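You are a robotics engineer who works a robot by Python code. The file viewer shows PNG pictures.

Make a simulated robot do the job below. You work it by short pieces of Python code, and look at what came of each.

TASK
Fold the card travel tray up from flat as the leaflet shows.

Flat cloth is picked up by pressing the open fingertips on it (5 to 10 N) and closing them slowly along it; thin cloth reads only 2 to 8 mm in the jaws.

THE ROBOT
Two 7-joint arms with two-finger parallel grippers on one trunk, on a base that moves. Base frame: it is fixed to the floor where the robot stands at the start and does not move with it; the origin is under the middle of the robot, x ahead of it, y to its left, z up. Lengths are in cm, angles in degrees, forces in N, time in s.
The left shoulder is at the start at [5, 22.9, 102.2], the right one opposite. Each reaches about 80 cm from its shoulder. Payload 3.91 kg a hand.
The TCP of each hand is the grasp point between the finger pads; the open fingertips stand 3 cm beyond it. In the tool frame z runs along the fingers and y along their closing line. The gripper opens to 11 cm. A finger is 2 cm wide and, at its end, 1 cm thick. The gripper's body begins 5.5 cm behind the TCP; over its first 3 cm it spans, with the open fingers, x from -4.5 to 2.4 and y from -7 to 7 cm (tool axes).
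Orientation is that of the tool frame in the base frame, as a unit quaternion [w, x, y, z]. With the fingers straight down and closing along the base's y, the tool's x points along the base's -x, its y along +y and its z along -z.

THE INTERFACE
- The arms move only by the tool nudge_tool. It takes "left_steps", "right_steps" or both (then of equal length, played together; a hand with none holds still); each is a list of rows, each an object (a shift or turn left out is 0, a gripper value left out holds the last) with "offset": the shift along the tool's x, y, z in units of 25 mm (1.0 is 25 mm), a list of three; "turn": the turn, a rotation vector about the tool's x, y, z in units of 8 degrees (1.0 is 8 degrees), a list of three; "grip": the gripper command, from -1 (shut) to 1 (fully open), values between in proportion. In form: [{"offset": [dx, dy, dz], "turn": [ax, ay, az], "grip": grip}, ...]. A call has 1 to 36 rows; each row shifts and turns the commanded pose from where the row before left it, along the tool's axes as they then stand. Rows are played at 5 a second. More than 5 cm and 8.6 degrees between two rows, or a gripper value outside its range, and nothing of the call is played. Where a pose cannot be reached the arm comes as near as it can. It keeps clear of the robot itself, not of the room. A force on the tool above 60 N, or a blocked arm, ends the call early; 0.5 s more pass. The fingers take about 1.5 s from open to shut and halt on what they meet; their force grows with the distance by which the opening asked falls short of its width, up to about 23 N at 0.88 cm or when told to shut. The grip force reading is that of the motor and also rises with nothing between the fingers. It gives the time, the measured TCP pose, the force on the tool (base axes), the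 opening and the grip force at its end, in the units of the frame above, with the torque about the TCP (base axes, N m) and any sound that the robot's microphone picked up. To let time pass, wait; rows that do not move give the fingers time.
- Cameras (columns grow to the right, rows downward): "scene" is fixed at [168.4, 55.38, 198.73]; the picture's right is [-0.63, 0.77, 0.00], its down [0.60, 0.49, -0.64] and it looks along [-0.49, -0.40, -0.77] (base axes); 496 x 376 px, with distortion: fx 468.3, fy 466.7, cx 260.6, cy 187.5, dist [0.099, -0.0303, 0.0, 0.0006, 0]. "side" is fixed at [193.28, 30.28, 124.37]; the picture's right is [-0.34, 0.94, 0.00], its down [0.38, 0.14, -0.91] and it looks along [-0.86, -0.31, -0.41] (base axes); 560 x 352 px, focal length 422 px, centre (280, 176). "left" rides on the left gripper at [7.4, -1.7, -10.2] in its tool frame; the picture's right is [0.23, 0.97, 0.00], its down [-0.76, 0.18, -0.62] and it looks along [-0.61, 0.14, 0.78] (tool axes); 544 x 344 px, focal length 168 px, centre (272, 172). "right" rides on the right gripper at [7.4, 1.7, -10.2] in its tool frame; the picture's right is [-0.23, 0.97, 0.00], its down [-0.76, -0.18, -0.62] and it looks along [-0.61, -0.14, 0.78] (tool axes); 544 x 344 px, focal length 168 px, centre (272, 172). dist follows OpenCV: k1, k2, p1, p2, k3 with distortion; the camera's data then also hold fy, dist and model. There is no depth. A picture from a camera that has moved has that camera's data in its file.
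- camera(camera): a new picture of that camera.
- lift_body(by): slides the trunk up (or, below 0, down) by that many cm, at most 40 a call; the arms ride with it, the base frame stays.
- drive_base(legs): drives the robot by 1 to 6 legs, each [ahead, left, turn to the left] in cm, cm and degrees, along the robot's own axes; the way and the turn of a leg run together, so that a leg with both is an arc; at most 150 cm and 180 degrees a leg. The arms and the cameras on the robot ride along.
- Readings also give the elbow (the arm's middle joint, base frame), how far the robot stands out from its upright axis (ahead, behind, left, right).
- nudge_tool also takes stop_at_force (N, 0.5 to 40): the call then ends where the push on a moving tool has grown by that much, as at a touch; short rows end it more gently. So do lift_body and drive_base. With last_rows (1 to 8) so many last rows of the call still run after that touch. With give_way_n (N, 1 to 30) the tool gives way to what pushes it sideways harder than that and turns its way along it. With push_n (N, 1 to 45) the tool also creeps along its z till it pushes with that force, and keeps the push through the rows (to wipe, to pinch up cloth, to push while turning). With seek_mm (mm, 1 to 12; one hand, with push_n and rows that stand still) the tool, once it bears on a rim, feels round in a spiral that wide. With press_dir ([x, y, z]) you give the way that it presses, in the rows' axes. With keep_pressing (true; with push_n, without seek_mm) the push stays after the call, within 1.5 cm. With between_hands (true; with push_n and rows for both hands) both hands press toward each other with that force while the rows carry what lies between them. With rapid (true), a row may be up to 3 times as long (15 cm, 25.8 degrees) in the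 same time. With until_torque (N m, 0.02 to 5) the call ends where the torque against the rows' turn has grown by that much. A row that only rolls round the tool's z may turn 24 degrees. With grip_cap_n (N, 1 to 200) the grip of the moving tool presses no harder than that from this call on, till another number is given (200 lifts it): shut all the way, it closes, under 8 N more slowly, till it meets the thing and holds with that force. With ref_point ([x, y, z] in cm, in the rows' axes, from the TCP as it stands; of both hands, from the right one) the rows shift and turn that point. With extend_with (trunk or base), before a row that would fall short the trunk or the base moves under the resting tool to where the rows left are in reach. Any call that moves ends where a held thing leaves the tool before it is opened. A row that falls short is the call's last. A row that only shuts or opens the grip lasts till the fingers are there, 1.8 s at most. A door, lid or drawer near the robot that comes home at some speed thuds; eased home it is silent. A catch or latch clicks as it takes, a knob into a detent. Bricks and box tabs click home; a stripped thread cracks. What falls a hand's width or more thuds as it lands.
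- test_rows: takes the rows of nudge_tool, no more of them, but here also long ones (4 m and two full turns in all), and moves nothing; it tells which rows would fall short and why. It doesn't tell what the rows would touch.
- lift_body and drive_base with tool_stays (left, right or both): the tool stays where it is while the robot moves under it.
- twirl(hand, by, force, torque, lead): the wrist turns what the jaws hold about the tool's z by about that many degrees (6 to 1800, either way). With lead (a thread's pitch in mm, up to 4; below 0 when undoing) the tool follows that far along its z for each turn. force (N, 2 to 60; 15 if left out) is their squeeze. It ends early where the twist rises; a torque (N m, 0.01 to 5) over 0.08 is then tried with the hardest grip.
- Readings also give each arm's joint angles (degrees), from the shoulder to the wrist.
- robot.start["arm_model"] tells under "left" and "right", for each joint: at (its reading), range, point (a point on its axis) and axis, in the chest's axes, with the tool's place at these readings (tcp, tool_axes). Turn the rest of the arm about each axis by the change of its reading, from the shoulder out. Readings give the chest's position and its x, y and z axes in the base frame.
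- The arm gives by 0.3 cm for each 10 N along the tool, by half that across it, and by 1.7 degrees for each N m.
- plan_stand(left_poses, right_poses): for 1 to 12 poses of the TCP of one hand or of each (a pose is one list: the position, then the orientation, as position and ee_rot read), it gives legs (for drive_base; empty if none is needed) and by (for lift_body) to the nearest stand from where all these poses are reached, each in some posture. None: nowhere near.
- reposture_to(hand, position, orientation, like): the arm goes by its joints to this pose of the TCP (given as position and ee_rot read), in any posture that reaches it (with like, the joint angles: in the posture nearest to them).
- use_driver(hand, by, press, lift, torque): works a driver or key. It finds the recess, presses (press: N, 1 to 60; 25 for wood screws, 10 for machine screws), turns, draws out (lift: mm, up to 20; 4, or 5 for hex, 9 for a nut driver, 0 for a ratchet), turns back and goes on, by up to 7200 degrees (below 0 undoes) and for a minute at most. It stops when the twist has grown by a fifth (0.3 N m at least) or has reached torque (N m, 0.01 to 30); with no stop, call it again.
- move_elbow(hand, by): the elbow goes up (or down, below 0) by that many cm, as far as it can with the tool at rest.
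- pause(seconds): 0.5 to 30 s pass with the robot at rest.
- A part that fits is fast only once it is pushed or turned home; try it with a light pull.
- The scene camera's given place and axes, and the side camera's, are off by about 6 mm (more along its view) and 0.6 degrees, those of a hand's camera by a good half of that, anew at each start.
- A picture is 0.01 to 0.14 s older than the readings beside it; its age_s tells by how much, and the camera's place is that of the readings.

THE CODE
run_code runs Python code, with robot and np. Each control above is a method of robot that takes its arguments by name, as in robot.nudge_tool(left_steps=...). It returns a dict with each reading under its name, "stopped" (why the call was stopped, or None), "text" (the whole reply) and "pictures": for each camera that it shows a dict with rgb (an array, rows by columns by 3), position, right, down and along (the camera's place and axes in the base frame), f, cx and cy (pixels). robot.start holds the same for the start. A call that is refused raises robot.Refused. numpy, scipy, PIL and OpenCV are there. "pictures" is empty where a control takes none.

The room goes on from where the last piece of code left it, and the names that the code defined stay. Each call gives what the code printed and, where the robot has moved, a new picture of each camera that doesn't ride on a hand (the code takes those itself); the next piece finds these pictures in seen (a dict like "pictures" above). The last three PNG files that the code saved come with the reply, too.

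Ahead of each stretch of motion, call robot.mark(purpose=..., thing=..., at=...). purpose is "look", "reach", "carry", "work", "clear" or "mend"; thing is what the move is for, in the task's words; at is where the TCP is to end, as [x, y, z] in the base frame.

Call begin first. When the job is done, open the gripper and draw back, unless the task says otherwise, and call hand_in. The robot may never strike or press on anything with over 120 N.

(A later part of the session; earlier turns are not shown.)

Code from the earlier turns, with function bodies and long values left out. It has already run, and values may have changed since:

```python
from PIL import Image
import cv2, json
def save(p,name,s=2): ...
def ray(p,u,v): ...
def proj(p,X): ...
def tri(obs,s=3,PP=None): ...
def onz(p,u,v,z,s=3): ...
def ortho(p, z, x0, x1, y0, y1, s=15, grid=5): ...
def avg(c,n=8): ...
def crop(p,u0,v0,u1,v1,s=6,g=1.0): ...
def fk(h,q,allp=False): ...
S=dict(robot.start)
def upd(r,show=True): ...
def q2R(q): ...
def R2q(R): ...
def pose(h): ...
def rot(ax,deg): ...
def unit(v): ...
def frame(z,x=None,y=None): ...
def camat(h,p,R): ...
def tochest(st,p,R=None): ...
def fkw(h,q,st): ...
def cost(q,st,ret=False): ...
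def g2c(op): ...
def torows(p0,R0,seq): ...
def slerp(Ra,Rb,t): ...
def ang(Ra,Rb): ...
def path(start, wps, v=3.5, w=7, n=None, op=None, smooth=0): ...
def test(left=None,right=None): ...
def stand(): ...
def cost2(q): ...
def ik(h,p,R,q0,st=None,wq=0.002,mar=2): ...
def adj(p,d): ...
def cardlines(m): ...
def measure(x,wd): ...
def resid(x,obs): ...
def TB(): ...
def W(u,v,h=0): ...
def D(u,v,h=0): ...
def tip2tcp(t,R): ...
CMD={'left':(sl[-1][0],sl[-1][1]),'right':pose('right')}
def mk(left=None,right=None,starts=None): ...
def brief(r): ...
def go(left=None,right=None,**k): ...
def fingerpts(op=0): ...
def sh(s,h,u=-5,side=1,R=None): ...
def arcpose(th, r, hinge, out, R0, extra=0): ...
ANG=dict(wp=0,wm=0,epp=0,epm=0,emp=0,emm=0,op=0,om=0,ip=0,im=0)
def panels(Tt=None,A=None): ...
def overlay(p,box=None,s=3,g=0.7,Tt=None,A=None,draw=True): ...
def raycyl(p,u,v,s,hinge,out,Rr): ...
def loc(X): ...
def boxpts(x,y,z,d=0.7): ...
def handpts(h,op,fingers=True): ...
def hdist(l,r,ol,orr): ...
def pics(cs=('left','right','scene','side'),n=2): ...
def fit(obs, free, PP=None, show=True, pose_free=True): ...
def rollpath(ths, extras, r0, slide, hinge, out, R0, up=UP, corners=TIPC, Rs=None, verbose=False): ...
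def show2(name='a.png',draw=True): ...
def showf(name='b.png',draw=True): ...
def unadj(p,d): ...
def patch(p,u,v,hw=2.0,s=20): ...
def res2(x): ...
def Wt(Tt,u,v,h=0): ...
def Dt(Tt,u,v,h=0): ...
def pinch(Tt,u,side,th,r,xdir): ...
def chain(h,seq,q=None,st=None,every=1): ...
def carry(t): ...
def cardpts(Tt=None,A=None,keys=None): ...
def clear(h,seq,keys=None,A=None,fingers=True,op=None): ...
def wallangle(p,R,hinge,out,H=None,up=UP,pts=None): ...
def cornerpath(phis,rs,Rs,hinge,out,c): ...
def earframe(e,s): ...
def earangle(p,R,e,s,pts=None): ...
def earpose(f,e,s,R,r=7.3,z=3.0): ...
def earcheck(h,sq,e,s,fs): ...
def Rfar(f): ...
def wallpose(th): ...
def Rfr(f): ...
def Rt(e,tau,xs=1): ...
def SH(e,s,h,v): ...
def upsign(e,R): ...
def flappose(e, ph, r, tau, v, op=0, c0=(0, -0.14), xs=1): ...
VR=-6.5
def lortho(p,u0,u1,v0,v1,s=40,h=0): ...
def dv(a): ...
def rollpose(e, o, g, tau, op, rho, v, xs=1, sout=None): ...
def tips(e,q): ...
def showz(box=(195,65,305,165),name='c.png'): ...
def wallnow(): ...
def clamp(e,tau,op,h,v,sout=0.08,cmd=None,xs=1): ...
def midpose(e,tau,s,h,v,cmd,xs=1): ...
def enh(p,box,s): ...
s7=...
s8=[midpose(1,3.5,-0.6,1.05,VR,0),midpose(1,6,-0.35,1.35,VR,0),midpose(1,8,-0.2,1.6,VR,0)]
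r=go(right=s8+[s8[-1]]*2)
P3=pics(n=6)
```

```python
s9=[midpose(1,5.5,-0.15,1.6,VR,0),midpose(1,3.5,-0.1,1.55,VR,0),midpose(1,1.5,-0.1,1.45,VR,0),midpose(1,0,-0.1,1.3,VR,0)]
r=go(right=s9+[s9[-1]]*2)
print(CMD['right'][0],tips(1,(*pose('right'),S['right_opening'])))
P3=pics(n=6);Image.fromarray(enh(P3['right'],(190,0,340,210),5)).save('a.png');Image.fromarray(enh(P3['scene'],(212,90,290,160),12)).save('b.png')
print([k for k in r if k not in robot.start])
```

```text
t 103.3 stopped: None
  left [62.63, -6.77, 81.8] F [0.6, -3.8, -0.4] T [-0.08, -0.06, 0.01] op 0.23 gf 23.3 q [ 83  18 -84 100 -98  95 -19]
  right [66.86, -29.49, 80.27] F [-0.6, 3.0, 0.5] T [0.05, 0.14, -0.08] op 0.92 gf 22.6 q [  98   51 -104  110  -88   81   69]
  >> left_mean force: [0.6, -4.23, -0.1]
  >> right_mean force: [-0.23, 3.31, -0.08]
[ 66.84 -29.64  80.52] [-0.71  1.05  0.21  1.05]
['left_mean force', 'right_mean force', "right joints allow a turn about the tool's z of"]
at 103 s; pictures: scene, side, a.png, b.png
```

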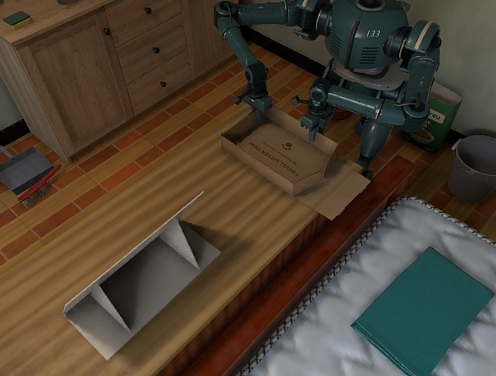

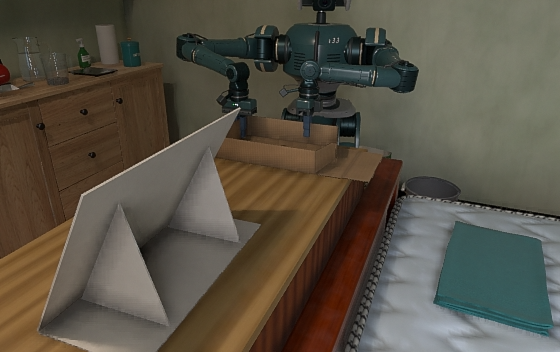

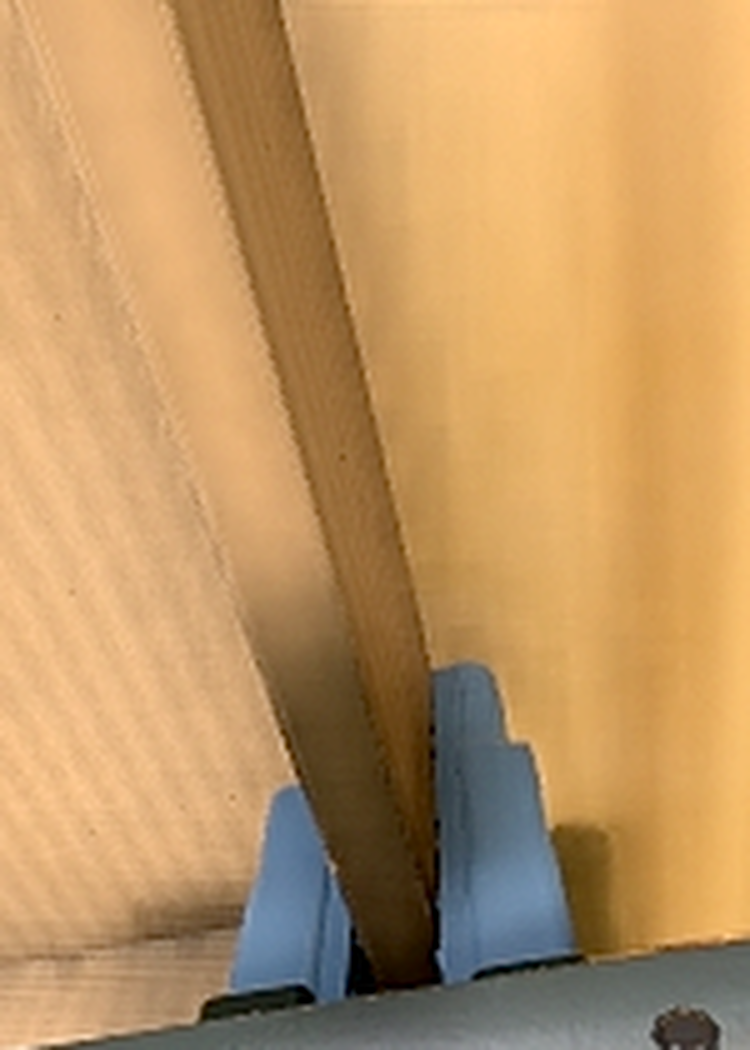

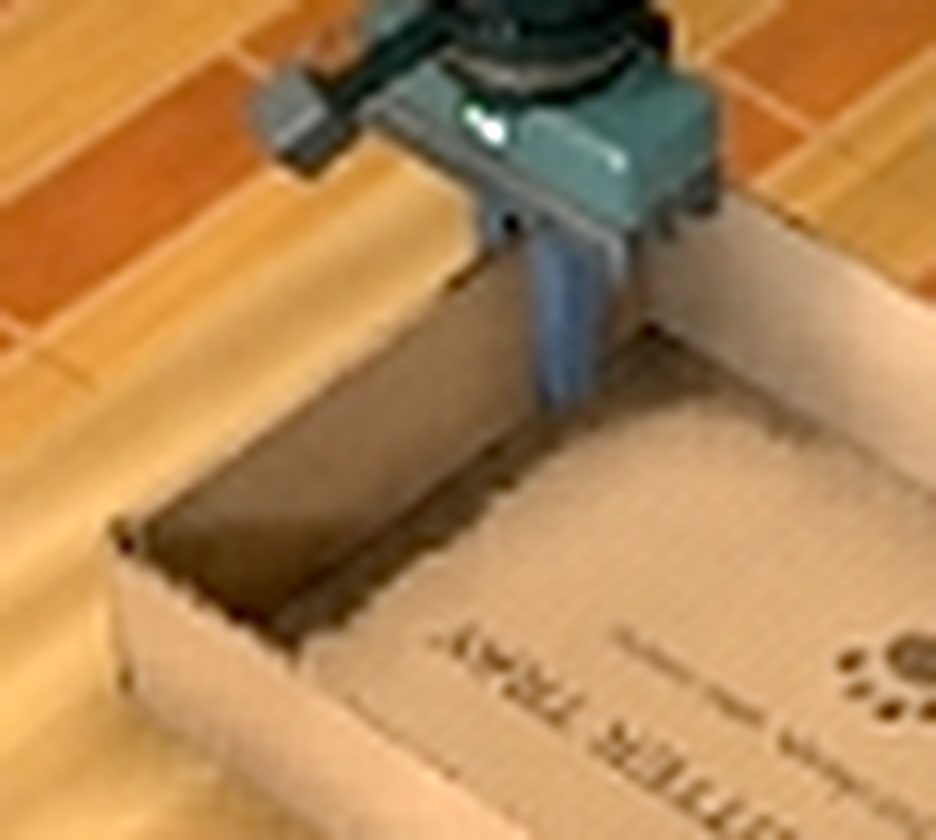

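```python
s10=[midpose(1,0,-0.22,h,VR,0) for h in(1.2,1.0,0.75,0.5,0.3,0.1)]
robot.mark(purpose='work',thing='tabs at the right end of the card tray',at=s10[-1][0].tolist())
r=go(right=s10+[s10[-1]]*2,grip_cap_n=9)
print(CMD['right'][0],tips(1,(*pose('right'),S['right_opening'])))
Pb=P3;P3=pics(n=6);Image.fromarray(enh(P3['right'],(190,0,340,210),5)).save('a.png');Image.fromarray(enh(P3['scene'],(212,90,290,160),12)).save('b.png')
print([k for k in r if k not in robot.start])
```

```text
t 104.9 stopped: None
  left [62.61, -6.73, 81.78] F [1.8, -3.5, -0.1] T [0.06, -0.08, -0.02] op 0.23 gf 23.1 q [ 83  18 -84 100 -98  95 -19]
  right [67.03, -29.41, 79.97] F [-4.1, 0.8, 14.1] T [0.06, -0.07, 0.04] op 0.96 gf 10.5 q [  97   51 -104  110  -89   80   69]
  >> left_mean force: [1.57, -3.5, -0.96]
  >> right_mean force: [-3.44, -0.7, 13.7]
  >> heard: click, click
[ 66.84 -29.52  79.32] [-0.82  0.75  0.14  0.75]
['left_mean force', 'right_mean force', "right joints allow a turn about the tool's z of", 'heard']
at 105 s; pictures: scene, side, a.png, b.png
```

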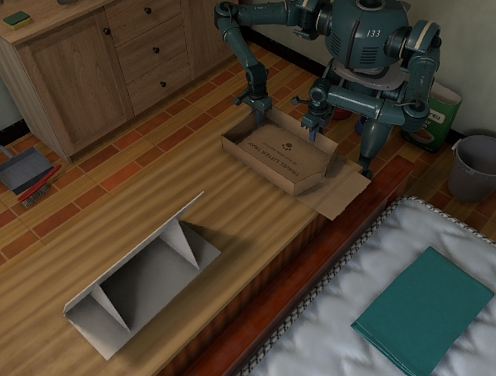

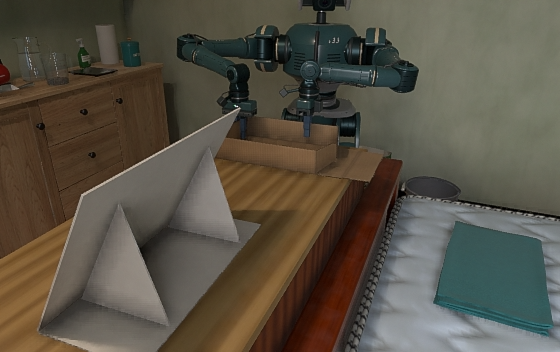

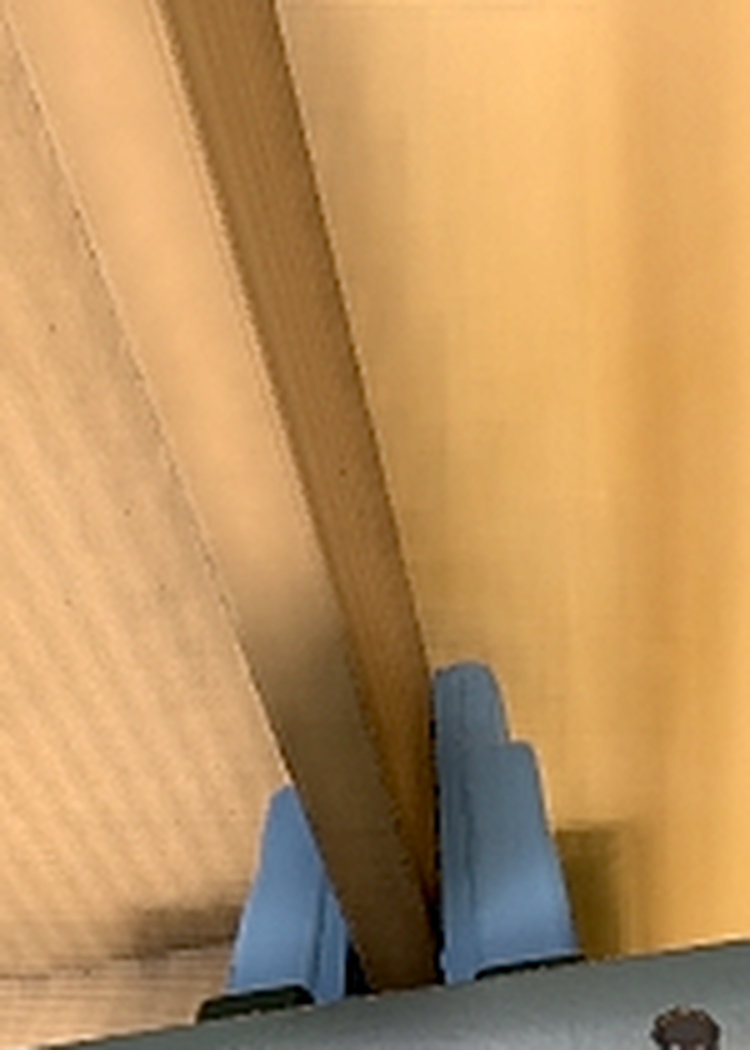

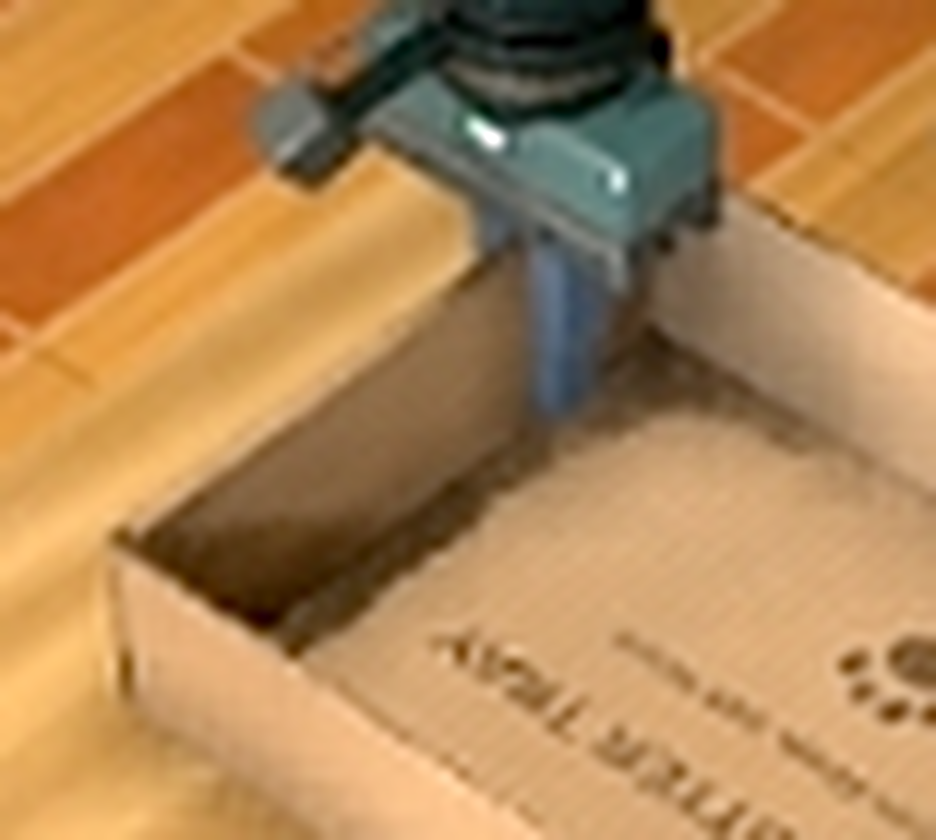

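```python
ANG.update(wp=88.5,wm=88.5,epp=90,epm=90,op=90,ip=180)
Image.fromarray(np.hstack([overlay(P3['scene'],(280,130,380,230),8,g=.6),overlay(P3['scene'],(280,130,380,230),8,g=.6,draw=False)])).save('a.png')
Image.fromarray(np.hstack([overlay(P3['side'],(300,110,395,195),9,g=.6),overlay(P3['side'],(300,110,395,195),9,g=.6,draw=False)])).save('b.png')
show2('c.png')
```

```text
at 105 s; pictures: a.png, b.png, c.png
```

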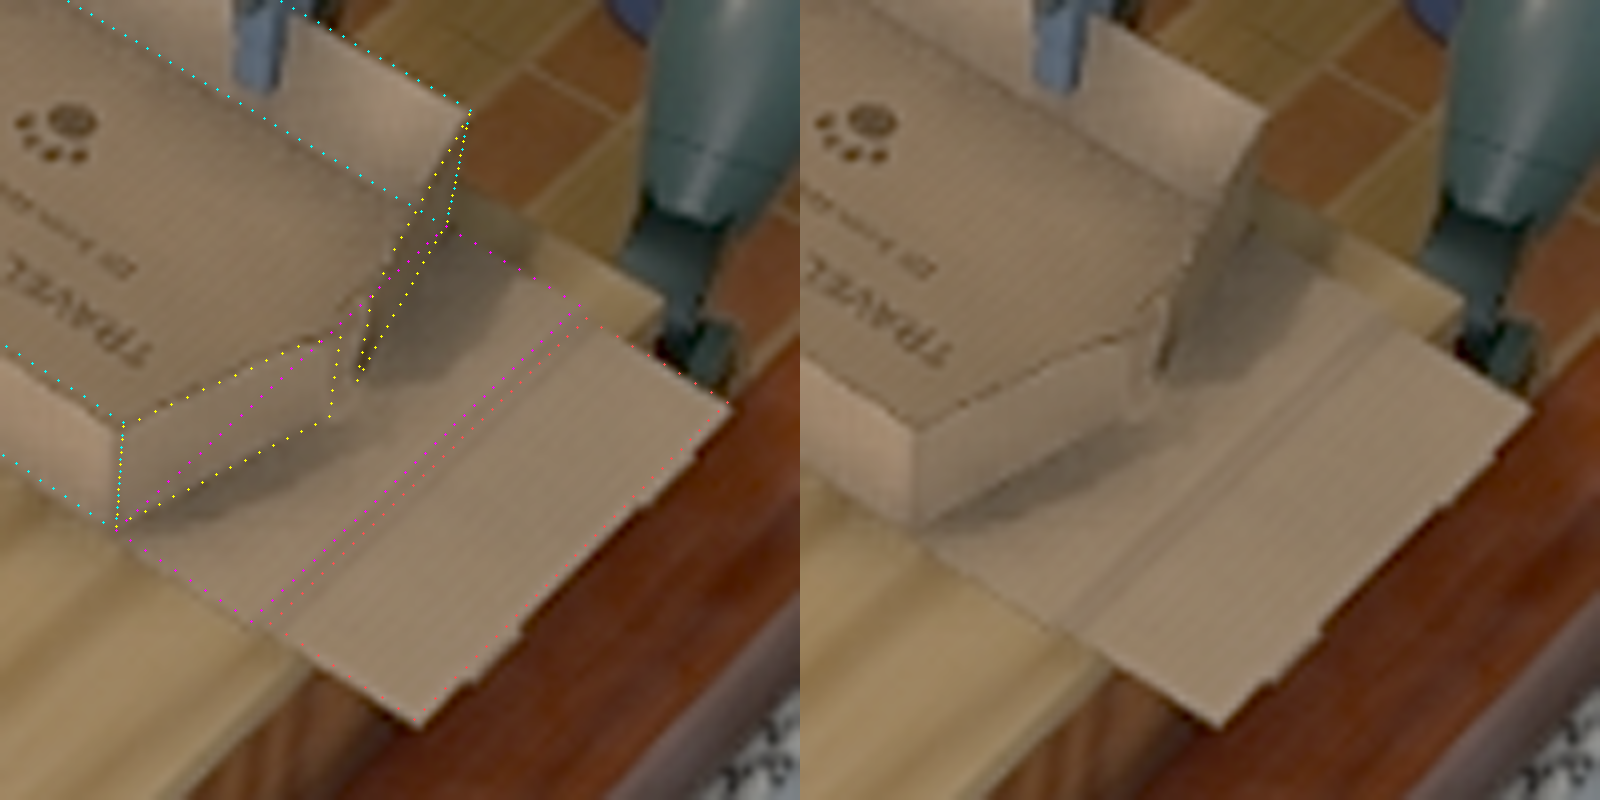

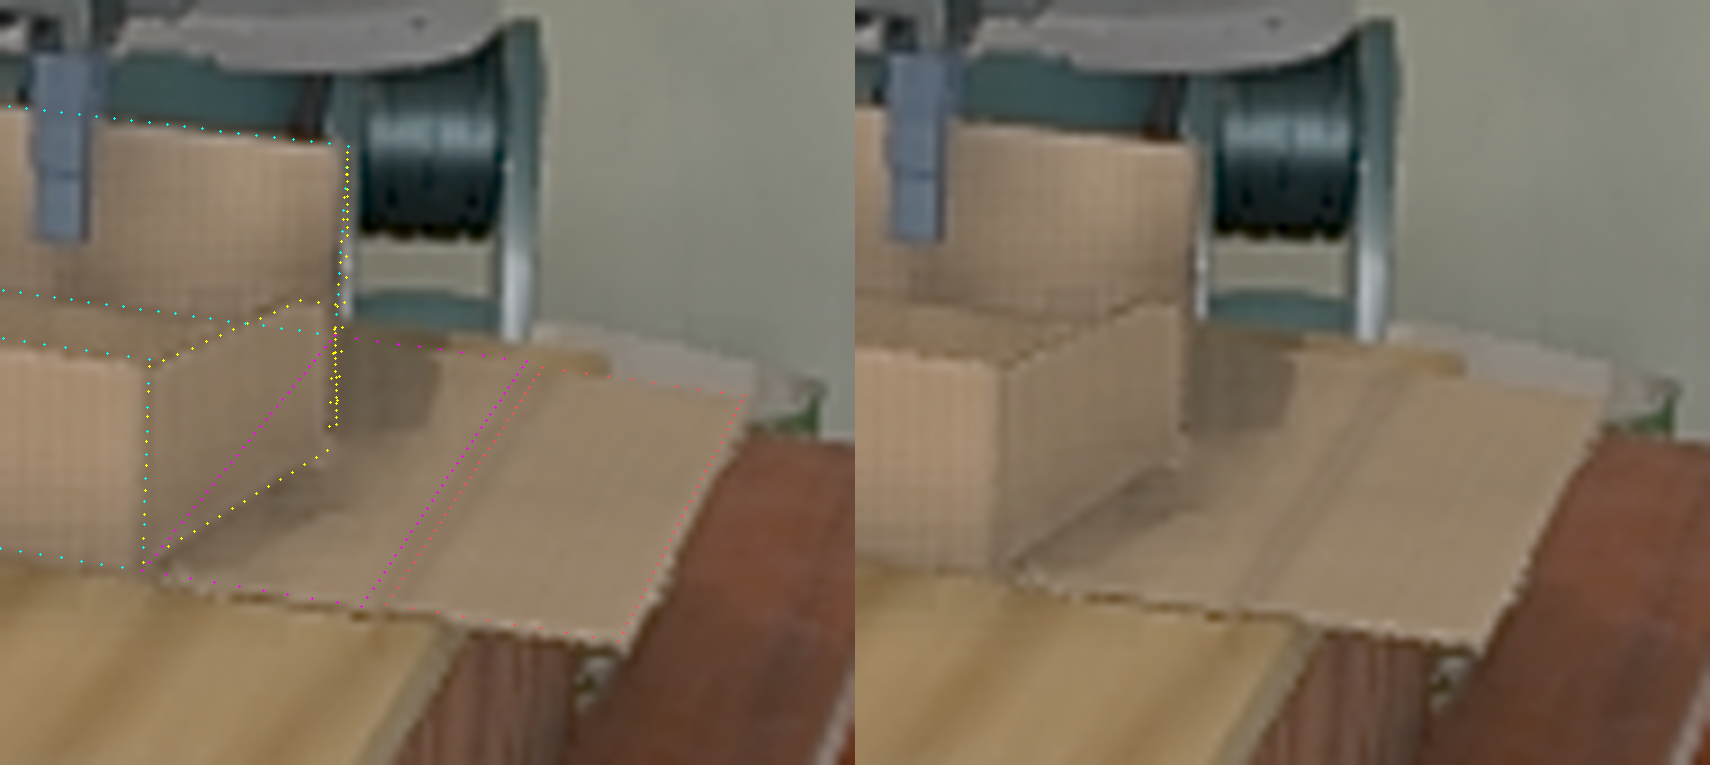

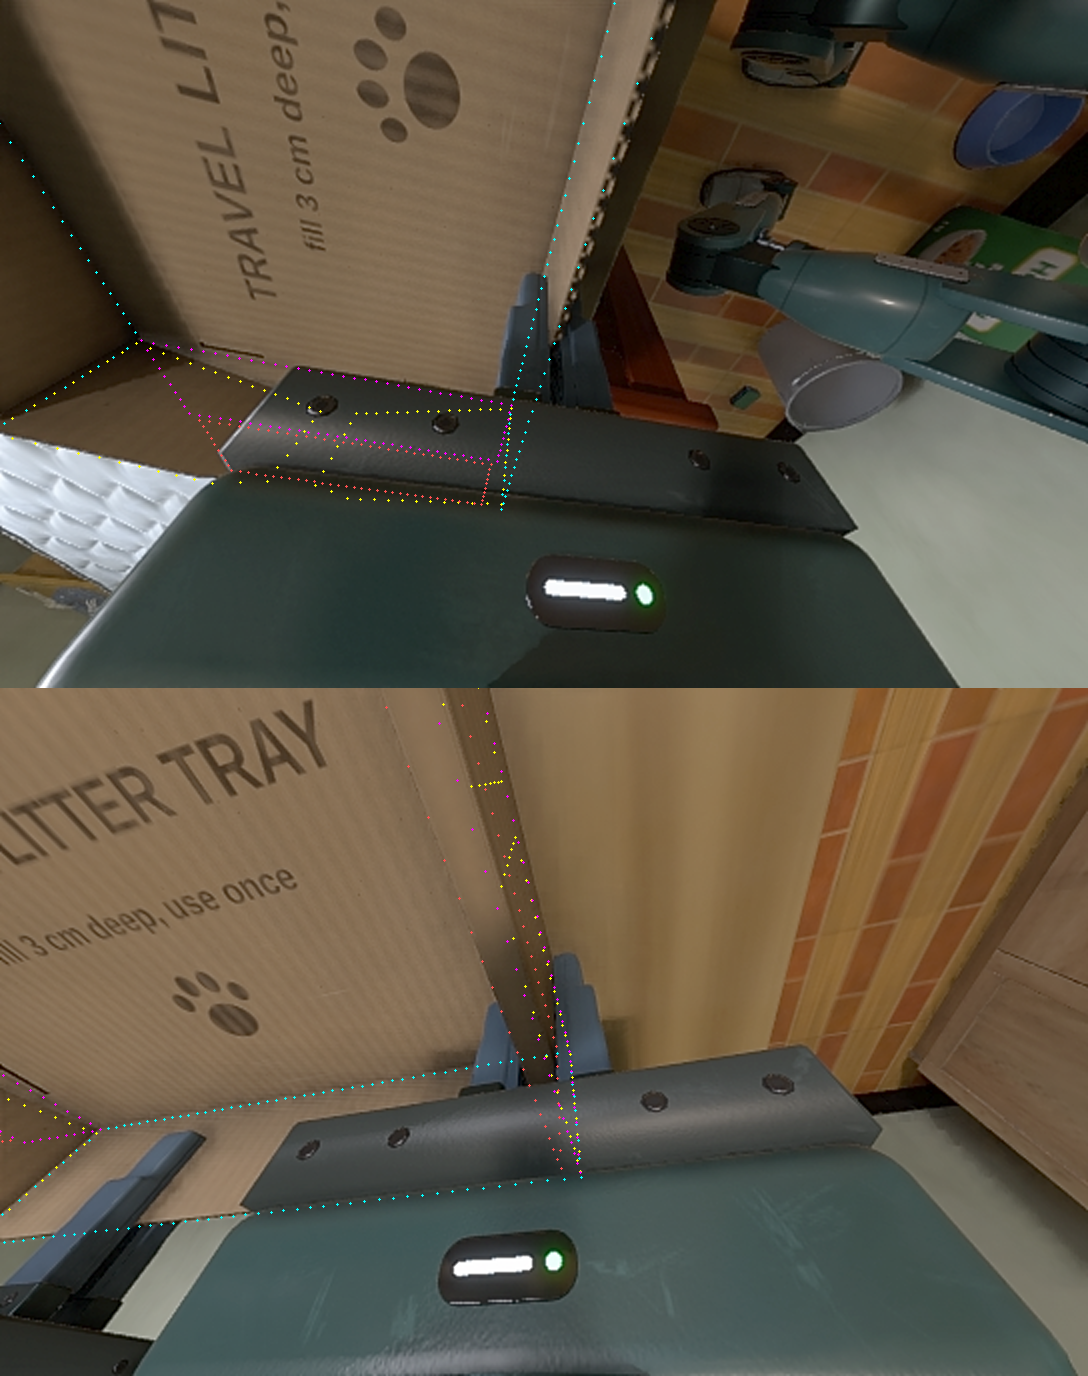

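```python
Rn=frame(D(0.3,0,-1),x=D(0.35,1))
fs=[62,76,92,108,124,140,153,162]
sn=[earpose(f,-1,-1,Rn,r=7.6,z=3.4) for f in fs];sn_end=[earpose(f,-1,-1,Rn,r=7.6,z=3.4) for f in(166,170,174)]
earcheck('left',sn+sn_end,-1,-1,fs+[166,170,174])
p,R=CMD['left']
s1=[(p,R,2.2),(p+[0,0,2.5],R,2.2),(p+[0,0.3,5.4],R,2.2)]
tr=path(s1[-1],[(p+[1.5,5,7.2],slerp(R,Rn,.3)),(sn[0][0]+[-1,0.5,6],slerp(R,Rn,.85)),sn[0]],smooth=1,w=8,v=3.5,op=0)
print(clear('left',s1+tr))
r=test(left=s1+tr+sn[1:]+sn_end)
if 'every row' in r['text'] and min(clear('left',tr))>0.7:
    robot.mark(purpose='reach',thing='near left ear of the card tray',at=sn[0][0].tolist())
    r=go(left=s1+tr,right=[midpose(1,0,-0.3,0.4,VR,0)],grip_cap_n=200)
    if not r['stopped']:
        robot.mark(purpose='work',thing='near left ear of the card tray',at=sn_end[-1][0].tolist())
        r=go(left=sn[1:])
        r=go(left=sn_end+[sn_end[-1]]*4,stop_at_force=4)
    ANG['emm']=earangle(*pose('left'),-1,-1)[0];print(ANG['emm'],CMD['left'][0])
    P3=pics();show2()
```

```text
contact [(62.0, 7.4, 3.7), (76.0, 7.8, 3.7), (92.0, 8.2, 3.7), (108.1, 6.5, 3.6), (124.0, 6.8, 3.6), (140.0, 7.1, 3.6), (153.0, 7.4, 3.6), (162.0, 7.6, 3.6), (166.0, 7.7, 3.6), (170.0, 7.8, 3.6), (174.0, 7.9, 3.6)]
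body [5.7, 5.8, 5.8, 5.2, 4.8, 4.3, 3.6, 3.4, 3.3, 3.4, 3.3]
others [3.2, 3.2, 3.2, 3.2, 3.2, 3.2, 3.2, 2.4, 1.9, 1.4, 0.9]
[1.0, 0.9, 1.2, 1.4, 2.0, 2.4, 2.6, 2.7, 2.7, 3.0, 3.0, 2.1, 1.8]
every row is in reach
t 108.7 stopped: None
  left [69.03, 9.23, 82.93] F [0.8, 0.7, 0.2] T [-0.03, 0.01, -0.02] op 0.0 gf 16.5 q [ 78  41 -73  89 -86  88  18]
  right [67.03, -29.41, 79.96] F [-0.9, -0.4, 8.9] T [0.07, 0.06, 0.02] op 0.91 gf 23.6 q [  97   51 -104  110  -89   80   69]
t 110.5 stopped: None
  left [66.5, -2.06, 82.84] F [-0.1, -0.1, -0.3] T [0.0, 0.0, -0.02] op 0.0 gf 16.6 q [ 78  29 -75  95 -90  86  35]
  right [67.03, -29.41, 79.96] F [-0.2, -1.3, 8.2] T [0.0, 0.01, 0.0] op 0.91 gf 23.2 q [  97   51 -104  110  -89   80   69]
t 112.1 stopped: None
  left [65.03, -2.61, 82.65] F [2.4, 0.2, 1.9] T [-0.01, 0.01, 0.02] op 0.0 gf 16.6 q [ 77  30 -75  99 -90  86  38]
  right [67.03, -29.39, 79.95] F [-1.2, -0.9, 9.3] T [0.05, 0.06, 0.14] op 0.91 gf 22.8 q [  97   51 -104  110  -89   80   68]
  >> left_mean force: [1.75, 0.39, 1.52]
  >> right_mean force: [-0.75, -0.37, 8.73]
173.7 [64.98 -2.68 82.55]
at 112 s; pictures: scene, side, a.png
```

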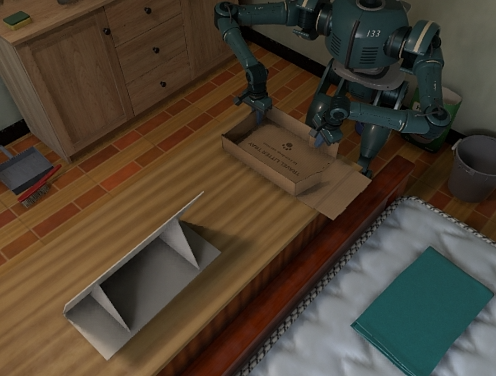

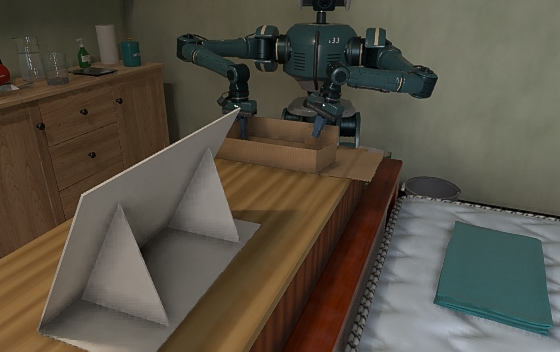

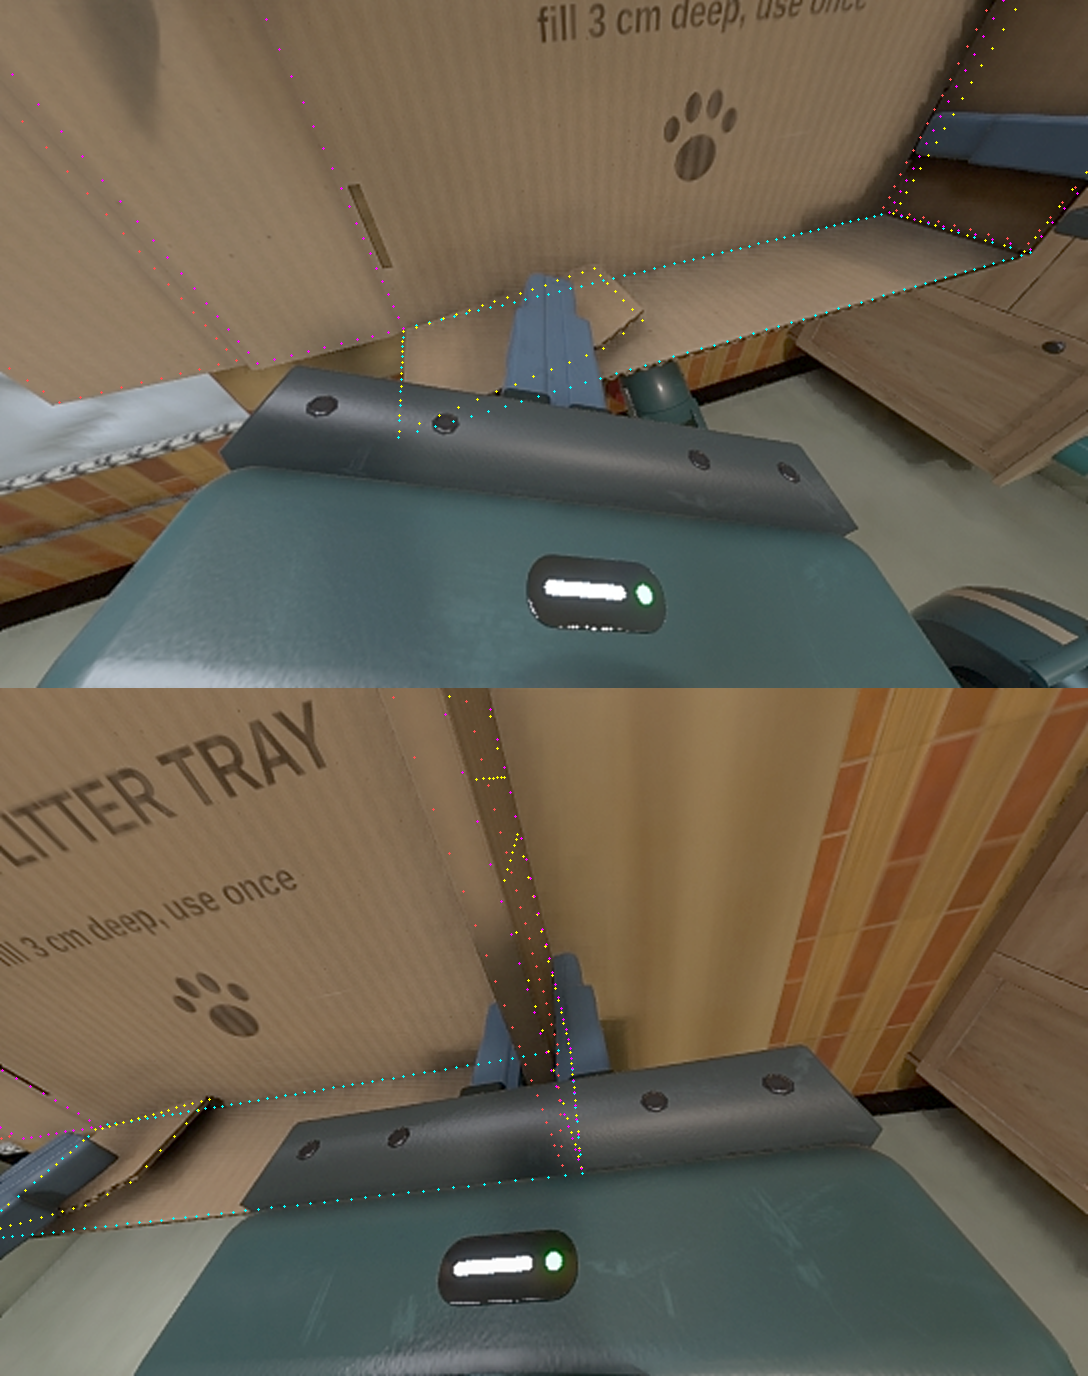

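```python
Rf=frame(D(0.3,0.25,-1),x=D(0.2,1))
fs=[62,76,92,108,124,140,153,162]
sf=[earpose(f,-1,1,Rf,r=7.6,z=3.4) for f in fs];sf_end=[earpose(f,-1,1,Rf,r=7.6,z=3.4) for f in(166,170,174)]
ANG['emm']=87;earcheck('left',sf+sf_end,-1,1,fs+[166,170,174])
b=[earpose(f,-1,-1,Rn,r=r_,z=3.4) for f,r_ in[(155,7.6),(133,7.8),(111,8.1),(90,8.5),(72,9.3)]]
tr=path(b[-1],[(tip2tcp(SH(-1,5.8,0.5,3.6),Rf),slerp(Rn,Rf,.6)),sf[0]],op=0,v=3)
print(clear('left',tr))
r=test(left=b+tr+sf[1:]+sf_end)
if 'every row' in r['text'] and min(clear('left',tr))>0.5:
    robot.mark(purpose='work',thing='far left ear of the card tray',at=sf_end[-1][0].tolist())
    r=go(left=b+tr+sf[1:])
    if not r['stopped']: r=go(left=sf_end+[sf_end[-1]]*4,stop_at_force=4)
    ANG['emp']=earangle(*pose('left'),-1,1)[0];print(ANG['emp'],CMD['left'][0])
    P3=pics();show2()
```

```text
contact [(62.0, 9.0, 6.2), (76.0, 8.4, 3.3), (92.0, 6.8, 3.9), (108.0, 7.1, 3.9), (124.0, 7.4, 3.9), (140.0, 7.8, 3.9), (153.0, 8.1, 3.9), (162.0, 8.3, 3.9), (166.0, 8.4, 3.9), (170.0, 6.5, 3.5), (174.0, 6.6, 3.5)]
body [5.3, 5.3, 4.3, 3.9, 3.7, 3.8, 4.5, 4.2, 3.8, 3.6, 3.5]
others [3.0, 3.1, 3.1, 3.1, 3.1, 3.0, 3.0, 2.3, 1.8, 1.3, 0.8]
[1.6, 0.8, 0.9, 1.7]
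every row is in reach
t 115.8 stopped: None
  left [82.15, -3.11, 82.71] F [-0.2, 0.5, 0.1] T [-0.02, 0.01, -0.01] op 0.0 gf 16.1 q [ 81  12 -75  58 -98  76  23]
  right [67.03, -29.4, 79.95] F [-1.4, 0.2, 9.6] T [0.01, 0.03, 0.07] op 0.91 gf 23.2 q [  97   51 -104  110  -89   80   68]
t 117.4 stopped: None
  left [83.53, -3.65, 82.66] F [-0.3, 0.4, -0.4] T [0.0, 0.01, -0.02] op 0.0 gf 16.7 q [ 82   8 -75  51 -98  76  20]
  right [67.03, -29.4, 79.95] F [-1.0, -0.8, 8.2] T [0.07, 0.08, 0.04] op 0.91 gf 22.8 q [  97   51 -104  110  -89   80   69]
  >> left_mean force: [-0.75, -0.02, -0.13]
  >> right_mean force: [-0.61, -0.55, 8.56]
174.2 [83.5  -3.55 82.46]
at 117 s; pictures: scene, side, a.png
```

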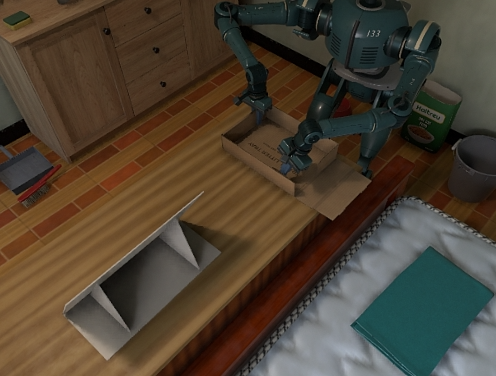

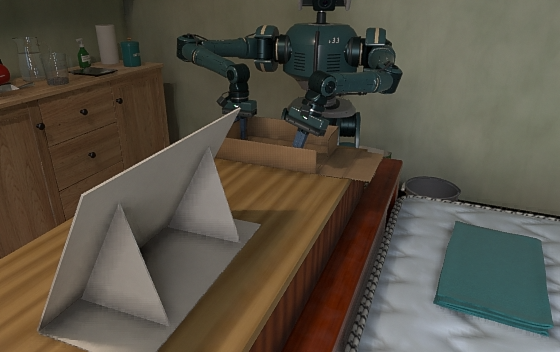

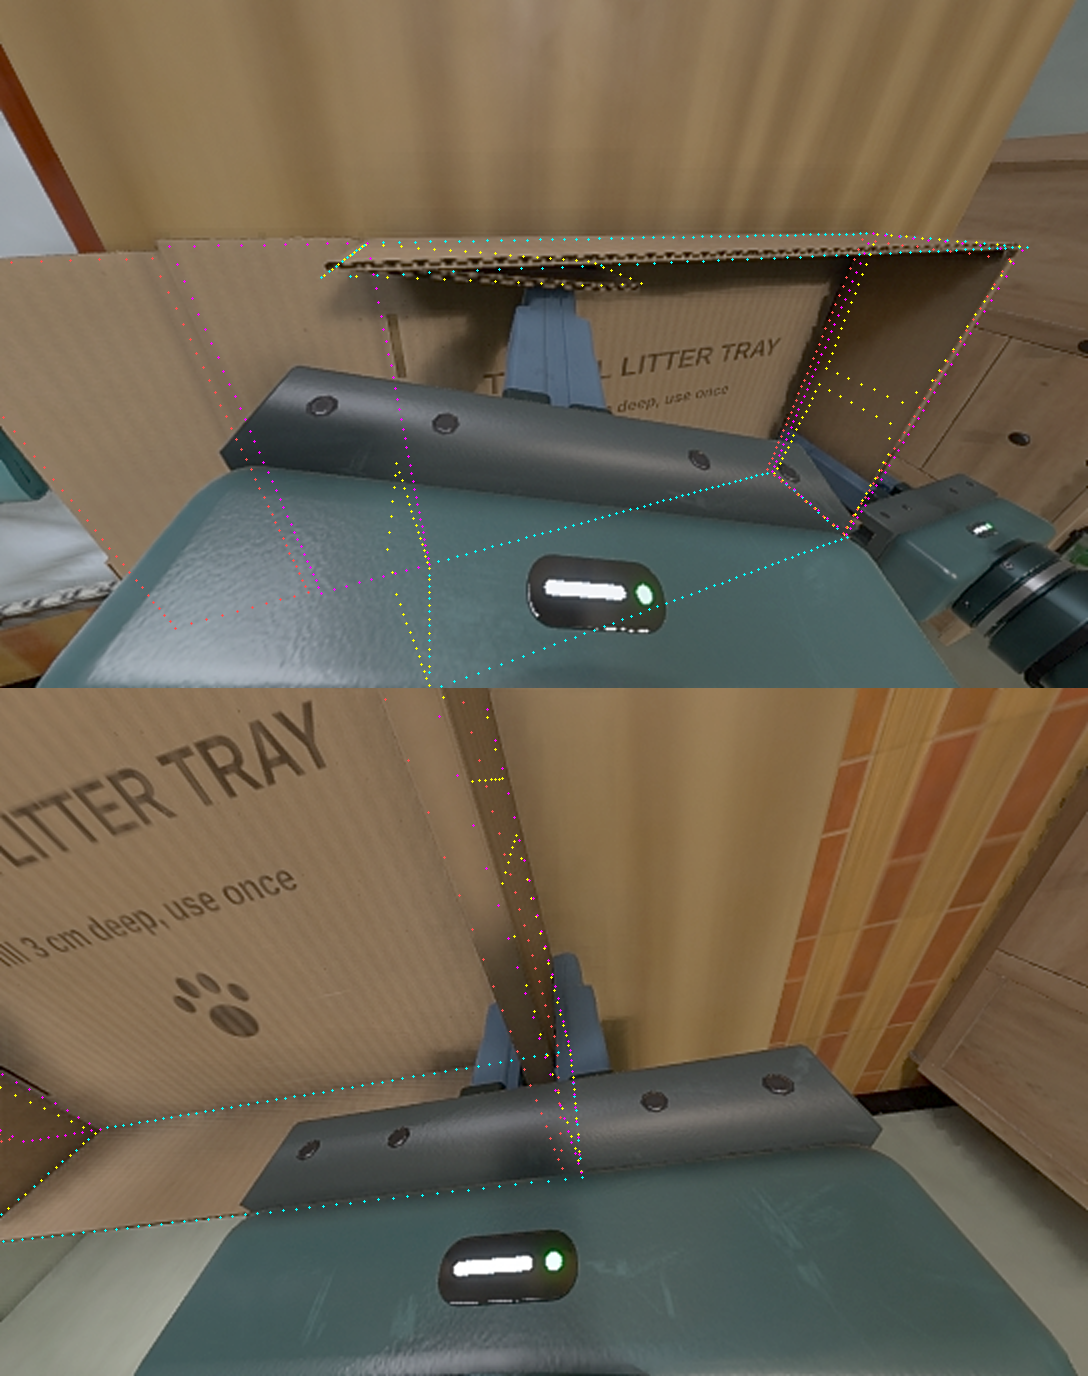

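```python
VL=-6.0
ANG['emp']=87
f0=flappose(-1,-2,17.9,50,VL)
b=[earpose(f,-1,1,Rf,r=r_,z=3.4) for f,r_ in[(155,7.6),(133,7.6),(111,7.6),(90,7.7),(68,8.2)]]
tr=path(b[-1],[flappose(-1,10,17.0,42,VL+1),f0],smooth=1,w=8,v=3.8,op=0)
print(clear('left',b,keys=['emm']),clear('left',tr))
PH=[(-9,15.6),(-13,13.4),(-9,12.6),(-1,12.3),(8,12.2),(18,12.2),(28,12.2),(38,12.2),(48,12.15),(58,12.1),(68,12.1),(76,12.1)]
s1=[flappose(-1,ph,r_,50,VL) for ph,r_ in PH]
r=test(left=b+tr+s1)
if 'every row' in r['text']:
    robot.mark(purpose='reach',thing='left end wall of the card tray',at=f0[0].tolist())
    r=go(left=b+tr)
P3=pics(n=6);show2('c.png');print(CMD['left'][0])
Image.fromarray(np.hstack([overlay(P3['scene'],(280,130,380,230),8,g=.6),overlay(P3['scene'],(280,130,380,230),8,g=.6,draw=False)])).save('a.png')
Image.fromarray(np.hstack([overlay(P3['side'],(300,110,395,195),9,g=.6),overlay(P3['side'],(300,110,395,195),9,g=.6,draw=False)])).save('b.png')
```

```text
[4.7, 3.7, 3.5, 3.2, 5.0] [2.7, 2.3, 2.0, 1.8, 2.3, 3.0]
every row is in reach
t 120.1 stopped: None
  left [69.26, 24.55, 77.05] F [-0.3, 0.7, -0.1] T [0.01, 0.02, 0.02] op 0.0 gf 16.9 q [ 62  46 -60  51 -61  95 -10]
  right [67.03, -29.4, 79.95] F [-1.3, -0.3, 10.0] T [0.1, 0.11, 0.08] op 0.91 gf 23.0 q [  97   51 -104  110  -89   80   69]
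[69.6  24.39 76.62]
at 120 s; pictures: scene, side, c.png, a.png, b.png
```

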